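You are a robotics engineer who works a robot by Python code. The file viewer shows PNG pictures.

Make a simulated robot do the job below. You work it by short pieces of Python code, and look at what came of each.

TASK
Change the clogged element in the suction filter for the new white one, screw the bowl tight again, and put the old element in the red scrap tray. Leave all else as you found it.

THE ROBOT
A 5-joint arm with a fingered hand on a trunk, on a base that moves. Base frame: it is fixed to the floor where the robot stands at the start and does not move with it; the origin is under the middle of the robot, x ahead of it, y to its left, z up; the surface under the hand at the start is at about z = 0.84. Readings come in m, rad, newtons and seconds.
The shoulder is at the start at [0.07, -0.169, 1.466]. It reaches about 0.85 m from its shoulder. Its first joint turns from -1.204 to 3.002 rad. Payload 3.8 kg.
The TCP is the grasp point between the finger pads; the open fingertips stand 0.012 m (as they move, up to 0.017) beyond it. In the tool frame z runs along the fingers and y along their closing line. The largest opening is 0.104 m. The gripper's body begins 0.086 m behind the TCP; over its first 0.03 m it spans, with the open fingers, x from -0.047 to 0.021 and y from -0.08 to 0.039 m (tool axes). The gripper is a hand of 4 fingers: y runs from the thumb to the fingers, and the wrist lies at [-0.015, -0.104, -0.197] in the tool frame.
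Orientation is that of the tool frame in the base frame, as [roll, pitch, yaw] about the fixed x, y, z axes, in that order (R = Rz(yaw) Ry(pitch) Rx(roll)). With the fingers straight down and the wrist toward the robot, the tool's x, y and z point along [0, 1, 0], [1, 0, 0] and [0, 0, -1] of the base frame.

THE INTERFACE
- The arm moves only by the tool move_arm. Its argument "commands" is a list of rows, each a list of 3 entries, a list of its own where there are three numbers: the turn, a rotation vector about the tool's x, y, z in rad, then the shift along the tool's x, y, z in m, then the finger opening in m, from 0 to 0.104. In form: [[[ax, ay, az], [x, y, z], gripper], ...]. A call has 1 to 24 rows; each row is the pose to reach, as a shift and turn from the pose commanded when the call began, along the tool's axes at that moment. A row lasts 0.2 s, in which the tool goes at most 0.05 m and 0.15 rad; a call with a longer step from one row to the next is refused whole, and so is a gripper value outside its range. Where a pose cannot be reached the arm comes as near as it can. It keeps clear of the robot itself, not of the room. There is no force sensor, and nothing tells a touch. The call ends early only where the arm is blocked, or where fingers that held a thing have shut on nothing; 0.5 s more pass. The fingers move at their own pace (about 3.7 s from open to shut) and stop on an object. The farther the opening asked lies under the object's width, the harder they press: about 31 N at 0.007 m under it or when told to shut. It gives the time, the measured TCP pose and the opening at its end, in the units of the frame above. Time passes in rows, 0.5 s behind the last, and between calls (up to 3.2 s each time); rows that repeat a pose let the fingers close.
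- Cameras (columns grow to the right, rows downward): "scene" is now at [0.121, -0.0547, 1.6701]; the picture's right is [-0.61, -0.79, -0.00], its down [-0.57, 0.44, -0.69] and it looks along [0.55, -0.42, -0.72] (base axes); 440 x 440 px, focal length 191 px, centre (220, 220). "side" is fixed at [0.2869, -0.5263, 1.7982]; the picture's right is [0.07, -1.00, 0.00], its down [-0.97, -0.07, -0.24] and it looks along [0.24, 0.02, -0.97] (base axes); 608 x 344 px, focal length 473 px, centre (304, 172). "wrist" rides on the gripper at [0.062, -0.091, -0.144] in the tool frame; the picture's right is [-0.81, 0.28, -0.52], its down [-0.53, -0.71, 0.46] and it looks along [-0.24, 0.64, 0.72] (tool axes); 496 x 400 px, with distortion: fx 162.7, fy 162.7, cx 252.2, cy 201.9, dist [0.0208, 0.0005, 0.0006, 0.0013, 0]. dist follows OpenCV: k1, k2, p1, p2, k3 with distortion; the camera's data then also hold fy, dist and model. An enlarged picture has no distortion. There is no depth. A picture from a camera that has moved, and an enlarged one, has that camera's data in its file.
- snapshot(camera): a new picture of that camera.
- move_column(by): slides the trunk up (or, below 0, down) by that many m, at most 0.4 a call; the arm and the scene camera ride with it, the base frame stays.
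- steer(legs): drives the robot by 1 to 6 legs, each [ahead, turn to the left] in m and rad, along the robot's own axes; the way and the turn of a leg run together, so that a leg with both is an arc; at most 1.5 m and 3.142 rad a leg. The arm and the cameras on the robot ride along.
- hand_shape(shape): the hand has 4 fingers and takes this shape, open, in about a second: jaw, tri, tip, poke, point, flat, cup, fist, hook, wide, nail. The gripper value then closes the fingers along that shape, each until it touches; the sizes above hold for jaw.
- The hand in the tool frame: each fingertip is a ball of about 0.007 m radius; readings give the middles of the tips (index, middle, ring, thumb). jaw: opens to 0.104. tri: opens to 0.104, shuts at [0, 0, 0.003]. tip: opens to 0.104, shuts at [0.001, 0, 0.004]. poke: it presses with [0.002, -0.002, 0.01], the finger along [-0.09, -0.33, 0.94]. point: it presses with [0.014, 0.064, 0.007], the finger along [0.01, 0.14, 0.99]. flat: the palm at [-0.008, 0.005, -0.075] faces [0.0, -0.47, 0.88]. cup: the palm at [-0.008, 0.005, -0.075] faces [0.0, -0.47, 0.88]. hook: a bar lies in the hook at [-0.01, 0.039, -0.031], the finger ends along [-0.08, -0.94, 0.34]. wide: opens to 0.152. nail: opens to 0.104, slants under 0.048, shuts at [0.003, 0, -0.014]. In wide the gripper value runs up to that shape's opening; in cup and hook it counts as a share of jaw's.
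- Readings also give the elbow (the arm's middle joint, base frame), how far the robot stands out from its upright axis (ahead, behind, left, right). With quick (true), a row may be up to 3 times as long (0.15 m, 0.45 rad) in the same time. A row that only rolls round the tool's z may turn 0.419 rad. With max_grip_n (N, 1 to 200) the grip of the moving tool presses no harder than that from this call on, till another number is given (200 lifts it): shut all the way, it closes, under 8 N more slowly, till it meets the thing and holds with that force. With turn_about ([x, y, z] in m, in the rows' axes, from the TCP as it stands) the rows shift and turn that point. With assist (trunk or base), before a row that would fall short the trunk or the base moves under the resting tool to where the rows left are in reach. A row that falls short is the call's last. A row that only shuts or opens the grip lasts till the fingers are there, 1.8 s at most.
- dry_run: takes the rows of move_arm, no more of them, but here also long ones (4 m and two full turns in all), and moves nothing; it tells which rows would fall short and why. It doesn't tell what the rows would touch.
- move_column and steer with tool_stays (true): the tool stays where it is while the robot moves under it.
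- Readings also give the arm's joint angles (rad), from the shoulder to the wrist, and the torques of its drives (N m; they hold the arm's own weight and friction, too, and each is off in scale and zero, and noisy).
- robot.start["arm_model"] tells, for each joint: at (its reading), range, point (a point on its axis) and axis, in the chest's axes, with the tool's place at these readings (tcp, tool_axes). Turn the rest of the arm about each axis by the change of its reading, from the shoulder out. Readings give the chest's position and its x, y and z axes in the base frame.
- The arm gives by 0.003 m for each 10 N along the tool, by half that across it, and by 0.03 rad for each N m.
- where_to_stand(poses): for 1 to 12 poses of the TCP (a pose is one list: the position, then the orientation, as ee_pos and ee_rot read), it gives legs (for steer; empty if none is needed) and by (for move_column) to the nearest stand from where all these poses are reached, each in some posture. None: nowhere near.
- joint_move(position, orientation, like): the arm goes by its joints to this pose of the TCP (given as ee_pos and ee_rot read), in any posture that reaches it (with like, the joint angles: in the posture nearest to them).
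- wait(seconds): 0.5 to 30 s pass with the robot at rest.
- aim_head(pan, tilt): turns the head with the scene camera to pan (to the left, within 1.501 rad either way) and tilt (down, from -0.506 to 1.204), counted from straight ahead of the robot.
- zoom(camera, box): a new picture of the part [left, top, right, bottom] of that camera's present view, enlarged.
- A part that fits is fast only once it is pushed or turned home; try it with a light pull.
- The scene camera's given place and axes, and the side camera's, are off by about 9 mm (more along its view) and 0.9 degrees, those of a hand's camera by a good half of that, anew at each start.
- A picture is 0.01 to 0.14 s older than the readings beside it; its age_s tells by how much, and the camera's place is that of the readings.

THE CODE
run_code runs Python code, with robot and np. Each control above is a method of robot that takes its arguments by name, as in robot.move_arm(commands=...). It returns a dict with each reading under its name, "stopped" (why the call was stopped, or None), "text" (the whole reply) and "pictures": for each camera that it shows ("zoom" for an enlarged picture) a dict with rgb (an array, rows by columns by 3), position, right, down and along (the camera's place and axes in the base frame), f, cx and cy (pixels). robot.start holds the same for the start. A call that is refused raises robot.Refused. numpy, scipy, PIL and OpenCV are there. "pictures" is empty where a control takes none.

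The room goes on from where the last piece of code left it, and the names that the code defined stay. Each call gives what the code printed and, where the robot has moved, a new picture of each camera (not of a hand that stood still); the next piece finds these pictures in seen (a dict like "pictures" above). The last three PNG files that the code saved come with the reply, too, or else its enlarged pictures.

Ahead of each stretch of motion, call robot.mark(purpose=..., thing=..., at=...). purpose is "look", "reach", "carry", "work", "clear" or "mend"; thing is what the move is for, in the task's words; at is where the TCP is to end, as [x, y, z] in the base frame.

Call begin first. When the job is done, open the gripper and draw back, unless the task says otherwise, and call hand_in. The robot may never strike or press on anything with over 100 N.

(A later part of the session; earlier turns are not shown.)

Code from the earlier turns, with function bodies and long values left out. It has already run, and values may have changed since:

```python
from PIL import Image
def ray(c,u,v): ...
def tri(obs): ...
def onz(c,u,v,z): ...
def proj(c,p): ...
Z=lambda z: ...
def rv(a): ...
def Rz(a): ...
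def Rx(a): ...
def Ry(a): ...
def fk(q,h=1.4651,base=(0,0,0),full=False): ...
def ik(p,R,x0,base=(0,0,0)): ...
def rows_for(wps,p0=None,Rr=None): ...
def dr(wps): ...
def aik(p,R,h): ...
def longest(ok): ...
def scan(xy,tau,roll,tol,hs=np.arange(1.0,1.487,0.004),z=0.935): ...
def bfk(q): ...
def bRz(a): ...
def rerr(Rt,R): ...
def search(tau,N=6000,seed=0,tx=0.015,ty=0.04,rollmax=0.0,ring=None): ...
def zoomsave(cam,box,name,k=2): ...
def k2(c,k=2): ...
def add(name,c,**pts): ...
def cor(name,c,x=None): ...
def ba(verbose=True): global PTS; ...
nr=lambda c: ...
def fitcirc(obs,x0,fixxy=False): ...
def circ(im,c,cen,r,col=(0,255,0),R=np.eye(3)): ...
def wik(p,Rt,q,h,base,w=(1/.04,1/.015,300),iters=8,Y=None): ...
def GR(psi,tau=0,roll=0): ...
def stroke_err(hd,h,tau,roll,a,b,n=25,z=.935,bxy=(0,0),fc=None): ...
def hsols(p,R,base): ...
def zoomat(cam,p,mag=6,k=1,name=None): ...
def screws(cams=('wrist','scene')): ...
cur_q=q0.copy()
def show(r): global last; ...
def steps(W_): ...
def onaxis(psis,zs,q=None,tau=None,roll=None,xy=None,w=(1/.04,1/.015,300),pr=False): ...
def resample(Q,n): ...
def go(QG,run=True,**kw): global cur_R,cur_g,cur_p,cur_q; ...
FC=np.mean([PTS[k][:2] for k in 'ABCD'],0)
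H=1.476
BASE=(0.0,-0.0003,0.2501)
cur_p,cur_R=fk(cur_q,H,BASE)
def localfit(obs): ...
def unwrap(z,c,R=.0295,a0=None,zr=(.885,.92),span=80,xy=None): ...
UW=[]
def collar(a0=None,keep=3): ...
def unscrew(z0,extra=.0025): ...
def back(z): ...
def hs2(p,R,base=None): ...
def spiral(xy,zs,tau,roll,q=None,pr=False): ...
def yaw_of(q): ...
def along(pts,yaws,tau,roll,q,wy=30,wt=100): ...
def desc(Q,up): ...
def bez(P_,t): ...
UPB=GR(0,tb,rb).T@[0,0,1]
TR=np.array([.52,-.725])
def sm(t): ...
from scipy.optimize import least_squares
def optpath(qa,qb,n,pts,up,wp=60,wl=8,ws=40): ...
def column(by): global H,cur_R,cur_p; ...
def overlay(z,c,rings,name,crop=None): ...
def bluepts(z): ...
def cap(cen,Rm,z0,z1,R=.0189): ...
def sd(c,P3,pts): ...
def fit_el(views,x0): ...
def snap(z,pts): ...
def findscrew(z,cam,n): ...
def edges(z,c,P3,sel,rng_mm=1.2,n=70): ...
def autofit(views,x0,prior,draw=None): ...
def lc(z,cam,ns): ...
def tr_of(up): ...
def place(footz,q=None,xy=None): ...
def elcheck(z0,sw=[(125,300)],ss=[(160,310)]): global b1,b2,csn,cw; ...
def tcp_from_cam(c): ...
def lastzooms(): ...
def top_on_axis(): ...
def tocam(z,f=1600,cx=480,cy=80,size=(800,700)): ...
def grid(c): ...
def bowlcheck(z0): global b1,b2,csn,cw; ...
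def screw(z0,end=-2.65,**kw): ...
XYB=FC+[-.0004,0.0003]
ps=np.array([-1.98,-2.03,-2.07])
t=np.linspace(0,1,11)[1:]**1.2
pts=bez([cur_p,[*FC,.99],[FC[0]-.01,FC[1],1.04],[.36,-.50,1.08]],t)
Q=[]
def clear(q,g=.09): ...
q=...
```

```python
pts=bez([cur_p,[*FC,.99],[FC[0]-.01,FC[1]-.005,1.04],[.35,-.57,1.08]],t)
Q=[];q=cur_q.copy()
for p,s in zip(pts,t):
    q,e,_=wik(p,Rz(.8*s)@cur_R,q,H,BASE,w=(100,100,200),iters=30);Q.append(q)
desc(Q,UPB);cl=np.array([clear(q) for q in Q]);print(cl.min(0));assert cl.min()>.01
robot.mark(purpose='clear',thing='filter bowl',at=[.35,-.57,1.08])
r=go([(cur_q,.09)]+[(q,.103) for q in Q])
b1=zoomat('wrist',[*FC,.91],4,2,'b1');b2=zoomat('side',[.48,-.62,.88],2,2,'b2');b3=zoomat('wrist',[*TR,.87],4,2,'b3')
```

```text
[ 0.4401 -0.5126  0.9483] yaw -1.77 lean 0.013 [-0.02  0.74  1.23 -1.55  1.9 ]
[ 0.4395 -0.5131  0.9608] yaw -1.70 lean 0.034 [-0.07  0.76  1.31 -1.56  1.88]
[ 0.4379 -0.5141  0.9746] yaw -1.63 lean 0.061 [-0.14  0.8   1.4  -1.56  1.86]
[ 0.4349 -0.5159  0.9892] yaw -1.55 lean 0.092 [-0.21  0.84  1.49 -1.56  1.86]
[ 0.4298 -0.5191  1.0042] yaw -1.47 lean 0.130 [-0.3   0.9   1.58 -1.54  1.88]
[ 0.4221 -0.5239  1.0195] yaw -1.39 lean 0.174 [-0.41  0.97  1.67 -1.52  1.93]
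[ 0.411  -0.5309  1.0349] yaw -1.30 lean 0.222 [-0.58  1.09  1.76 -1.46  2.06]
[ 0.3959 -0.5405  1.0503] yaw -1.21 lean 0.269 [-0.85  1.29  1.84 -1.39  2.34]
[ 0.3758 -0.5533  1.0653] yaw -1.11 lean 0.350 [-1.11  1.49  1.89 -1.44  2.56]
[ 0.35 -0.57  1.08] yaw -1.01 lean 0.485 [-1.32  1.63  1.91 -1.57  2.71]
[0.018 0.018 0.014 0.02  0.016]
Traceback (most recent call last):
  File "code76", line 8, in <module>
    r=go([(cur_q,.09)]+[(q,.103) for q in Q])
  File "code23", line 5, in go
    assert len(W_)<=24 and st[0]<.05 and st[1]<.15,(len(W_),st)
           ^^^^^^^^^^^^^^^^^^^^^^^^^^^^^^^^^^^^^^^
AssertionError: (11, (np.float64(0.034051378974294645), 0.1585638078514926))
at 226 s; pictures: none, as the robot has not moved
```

```python
Q=Q[:4];qe=np.array([-.55,1.13,1.68,-1.25,1.82])
Q=Q+[Q[-1]+(qe-Q[-1])*s for s in (.2,.4,.6,.77,.91,1)]
desc(Q,UPB);cl=np.array([clear(q) for q in Q]);print(cl.min(0));assert cl.min()>.01
go([(cur_q,.09)]+[(q,.103) for q in Q],run=False)
```

```text
[ 0.4401 -0.5126  0.9483] yaw -1.77 lean 0.013 [-0.02  0.74  1.23 -1.55  1.9 ]
[ 0.4395 -0.5131  0.9608] yaw -1.70 lean 0.034 [-0.07  0.76  1.31 -1.56  1.88]
[ 0.4379 -0.5141  0.9746] yaw -1.63 lean 0.061 [-0.14  0.8   1.4  -1.56  1.86]
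[ 0.4349 -0.5159  0.9892] yaw -1.55 lean 0.092 [-0.21  0.84  1.49 -1.56  1.86]
[ 0.4364 -0.53    1.001 ] yaw -1.46 lean 0.130 [-0.28  0.9   1.53 -1.5   1.85]
[ 0.439  -0.5394  1.0122] yaw -1.36 lean 0.162 [-0.34  0.96  1.57 -1.43  1.84]
[ 0.4425 -0.5442  1.0223] yaw -1.25 lean 0.187 [-0.41  1.01  1.6  -1.37  1.84]
[ 0.4458 -0.5446  1.0295] yaw -1.15 lean 0.204 [-0.47  1.06  1.64 -1.32  1.83]
[ 0.4484 -0.5426  1.0343] yaw -1.07 lean 0.213 [-0.52  1.1   1.66 -1.28  1.82]
[ 0.4499 -0.5402  1.0368] yaw -1.01 lean 0.218 [-0.55  1.13  1.68 -1.25  1.82]
[0.018 0.018 0.014 0.02  0.016]
11 rows [0.018 0.107] every row is in reach
at 226 s; pictures: scene, wrist, side
```

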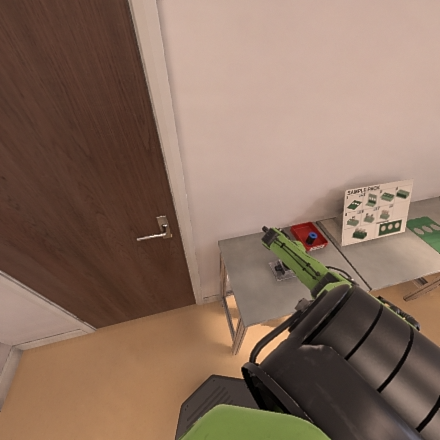

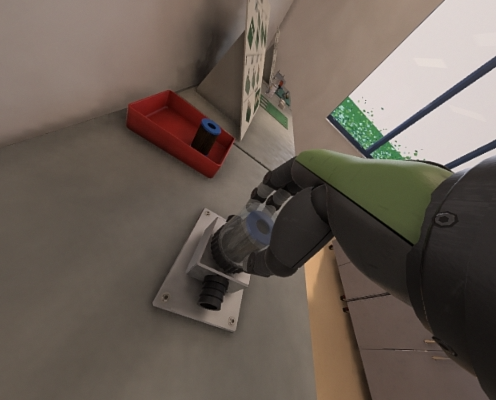

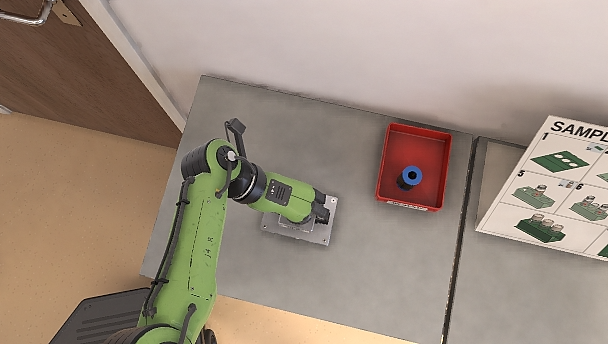

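```python
Q=Q[:4];qe=np.array([-.88,1.38,1.8,-1.2,1.85])
Q=Q+[Q[-1]+(qe-Q[-1])*s for s in (.12,.25,.38,.51,.64,.76,.87,.95,1)]
desc(Q,UPB);cl=np.array([clear(q) for q in Q]);assert cl.min()>.01
pe=fk(qe,H,BASE)[0];assert pe[2]>1.05 and pe[0]<.46 and -.65<pe[1]<-.4
robot.mark(purpose='clear',thing='filter bowl',at=pe.tolist())
r=go([(cur_q,.09)]+[(q,.103) for q in Q])
b1=zoomat('wrist',[*FC,.91],4,2,'b1');b2=zoomat('side',[.48,-.62,.88],2,2,'b2');b3=zoomat('scene',[.47,-.6,.88],4,2,'b3')
```

```text
[ 0.4401 -0.5126  0.9483] yaw -1.77 lean 0.013 [-0.02  0.74  1.23 -1.55  1.9 ]
[ 0.4395 -0.5131  0.9608] yaw -1.70 lean 0.034 [-0.07  0.76  1.31 -1.56  1.88]
[ 0.4379 -0.5141  0.9746] yaw -1.63 lean 0.061 [-0.14  0.8   1.4  -1.56  1.86]
[ 0.4349 -0.5159  0.9892] yaw -1.55 lean 0.092 [-0.21  0.84  1.49 -1.56  1.86]
[ 0.4285 -0.5356  1.0022] yaw -1.47 lean 0.147 [-0.29  0.91  1.53 -1.52  1.86]
[ 0.4241 -0.5515  1.016 ] yaw -1.37 lean 0.200 [-0.38  0.98  1.57 -1.47  1.86]
[ 0.4218 -0.5618  1.0285] yaw -1.26 lean 0.246 [-0.46  1.05  1.61 -1.42  1.86]
[ 0.4211 -0.5667  1.0389] yaw -1.14 lean 0.287 [-0.55  1.12  1.65 -1.38  1.85]
[ 0.421  -0.5663  1.0463] yaw -1.01 lean 0.321 [-0.64  1.19  1.69 -1.33  1.85]
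[ 0.4207 -0.5616  1.0501] yaw -0.89 lean 0.348 [-0.72  1.25  1.73 -1.29  1.85]
[ 0.4196 -0.554   1.0509] yaw -0.78 lean 0.369 [-0.79  1.31  1.76 -1.25  1.85]
[ 0.4179 -0.5467  1.0498] yaw -0.70 lean 0.382 [-0.85  1.35  1.78 -1.22  1.85]
[ 0.4163 -0.5414  1.0484] yaw -0.66 lean 0.391 [-0.88  1.38  1.8  -1.2   1.85]
Traceback (most recent call last):
  File "code78", line 5, in <module>
    pe=fk(qe,H,BASE)[0];assert pe[2]>1.05 and pe[0]<.46 and -.65<pe[1]<-.4
                               ^^^^^^^^^^^^^^^^^^^^^^^^^^^^^^^^^^^^^^^^^^^
AssertionError
at 226 s; pictures: none, as the robot has not moved
```

```python
pe=np.array([.36,-.54,1.09]);Q=Q[:4]
qe=least_squares(lambda q:np.r_[(fk(q,H,BASE)[0]-pe)*300,(q-[-.6,1.15,1.8,-1.55,1.86])*[1,1,1,3,3]],qe).x
Q=Q+[Q[-1]+(qe-Q[-1])*s for s in (.14,.29,.45,.61,.76,.9,1)]
desc(Q,UPB);cl=np.array([clear(q) for q in Q]);assert cl.min()>.01
robot.mark(purpose='clear',thing='filter bowl',at=pe.tolist())
r=go([(cur_q,.09)]+[(q,.103) for q in Q])
b1=zoomat('wrist',[*FC,.91],4,2,'b1');b2=zoomat('side',[.48,-.62,.88],2,2,'b2');b3=zoomat('scene',[.47,-.6,.88],4,2,'b3')
```

```text
[ 0.4401 -0.5126  0.9483] yaw -1.77 lean 0.013 [-0.02  0.74  1.23 -1.55  1.9 ]
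[ 0.4395 -0.5131  0.9608] yaw -1.70 lean 0.034 [-0.07  0.76  1.31 -1.56  1.88]
[ 0.4379 -0.5141  0.9746] yaw -1.63 lean 0.061 [-0.14  0.8   1.4  -1.56  1.86]
[ 0.4349 -0.5159  0.9892] yaw -1.55 lean 0.092 [-0.21  0.84  1.49 -1.56  1.86]
[ 0.4181 -0.535   1.0081] yaw -1.48 lean 0.173 [-0.3   0.91  1.56 -1.57  1.86]
[ 0.4036 -0.5492  1.0281] yaw -1.38 lean 0.258 [-0.41  0.99  1.63 -1.59  1.86]
[ 0.3913 -0.5574  1.0479] yaw -1.27 lean 0.346 [-0.52  1.07  1.71 -1.6   1.85]
[ 0.3814 -0.5591  1.0648] yaw -1.13 lean 0.429 [-0.63  1.16  1.78 -1.62  1.85]
[ 0.3733 -0.5552  1.0773] yaw -1.00 lean 0.501 [-0.73  1.23  1.85 -1.63  1.85]
[ 0.3658 -0.5476  1.0858] yaw -0.87 lean 0.565 [-0.83  1.31  1.92 -1.65  1.85]
[ 0.36   -0.54    1.0899] yaw -0.78 lean 0.607 [-0.9   1.36  1.97 -1.66  1.85]
12 rows [0.032 0.132] every row is in reach
t 229.8 stop None p [0.3604, -0.5397, 1.0888] dp [ 0.0004  0.0003 -0.0011] drot [ 0.0023 -0.0007  0.0004] w 0.1013
  dq [ 0.004  -0.0028 -0.0017  0.0008 -0.0047] tq [ 1.66  9.33  1.07 -0.8   0.1 ] chest [0.0005, -0.0004, 1.4758] tips [[0.0094, 0.058, 0.0031], [-0.0075, 0.0591, 0.0038], [-0.0246, -0.0071, -0.0556], [0.0, -0.0599, 0.0016]]
  !! ["joints allow a turn about the tool's z of: [0.0, 0.0]"]
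at 230 s; pictures: scene, wrist, side, b1.png, b2.png, b3.png
```

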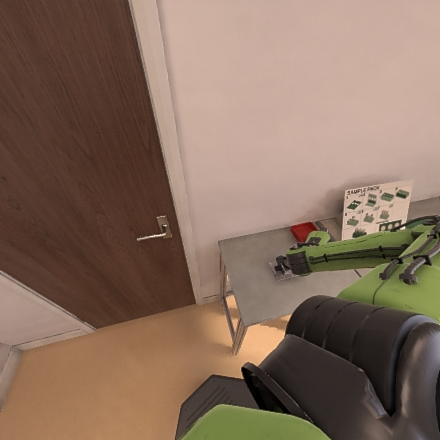

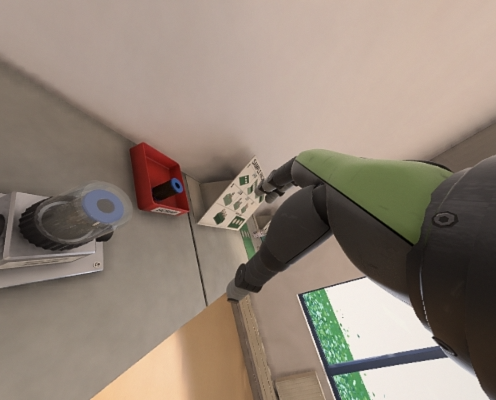

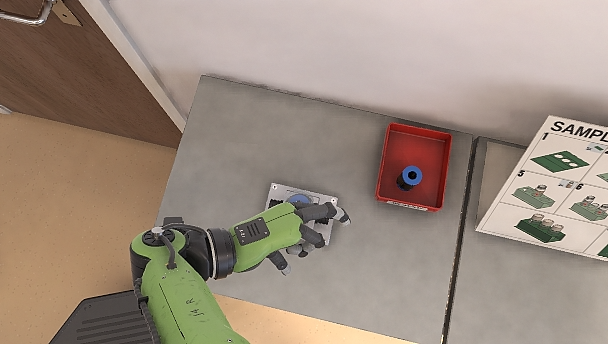

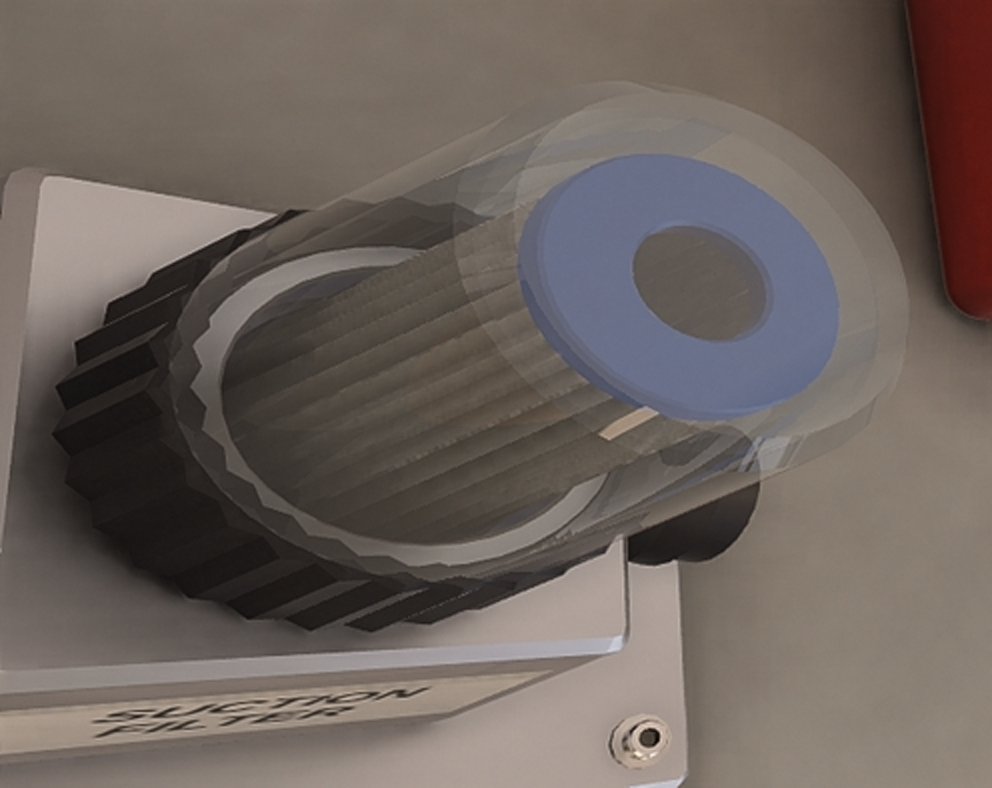

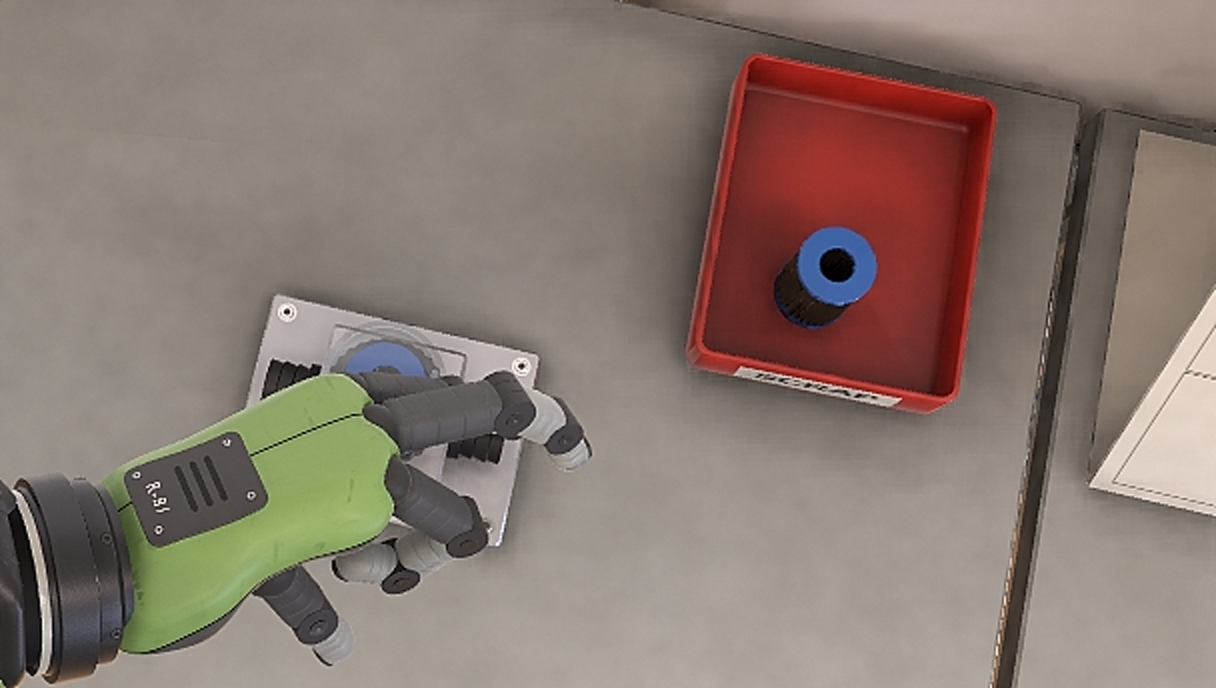

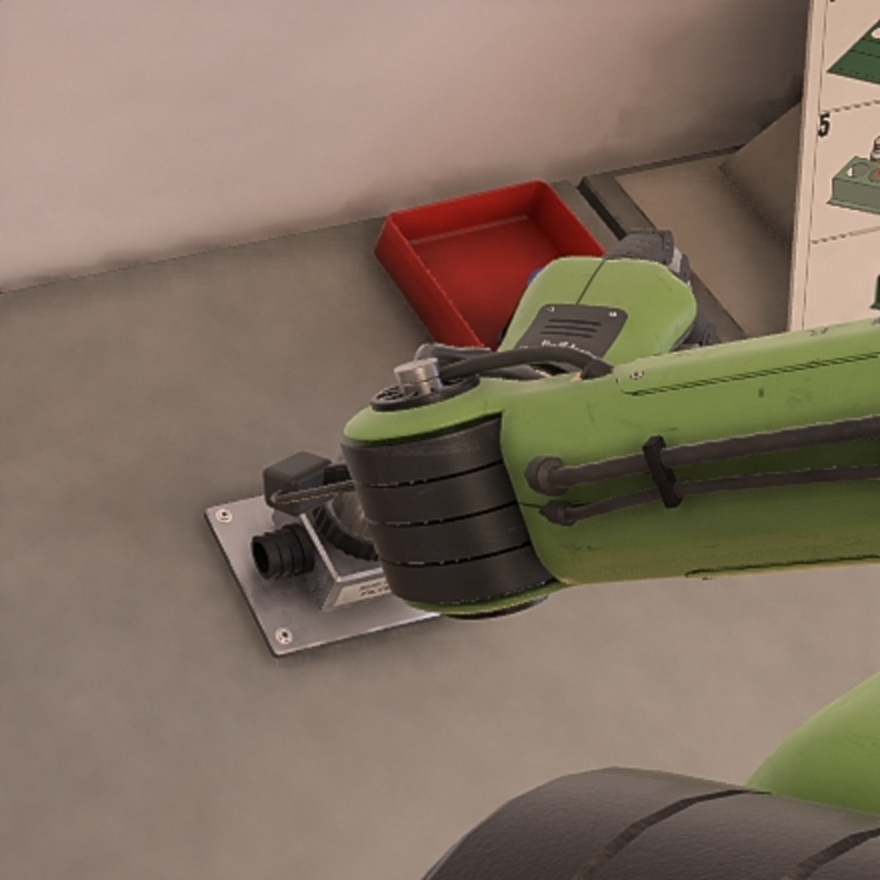

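```python
z=zoomat('wrist',[*FC,.905],3.6,2);c=lc(z,'wrist','D')
Image.fromarray(np.vstack([unwrap(z,c,a0=120),UW[-1][2],UW[1][2]])).save('unwrap.png')
```

```text
at 230 s; pictures: unwrap.png
```

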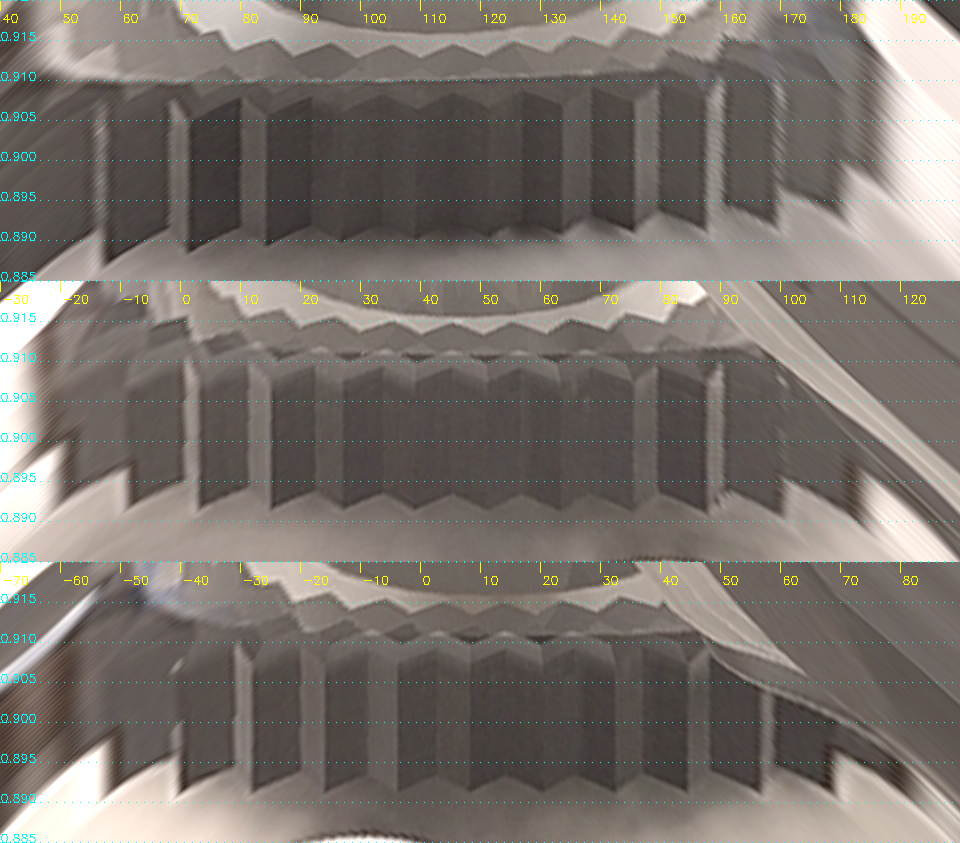

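Request:
hand_in()

```text
Handed in.
```

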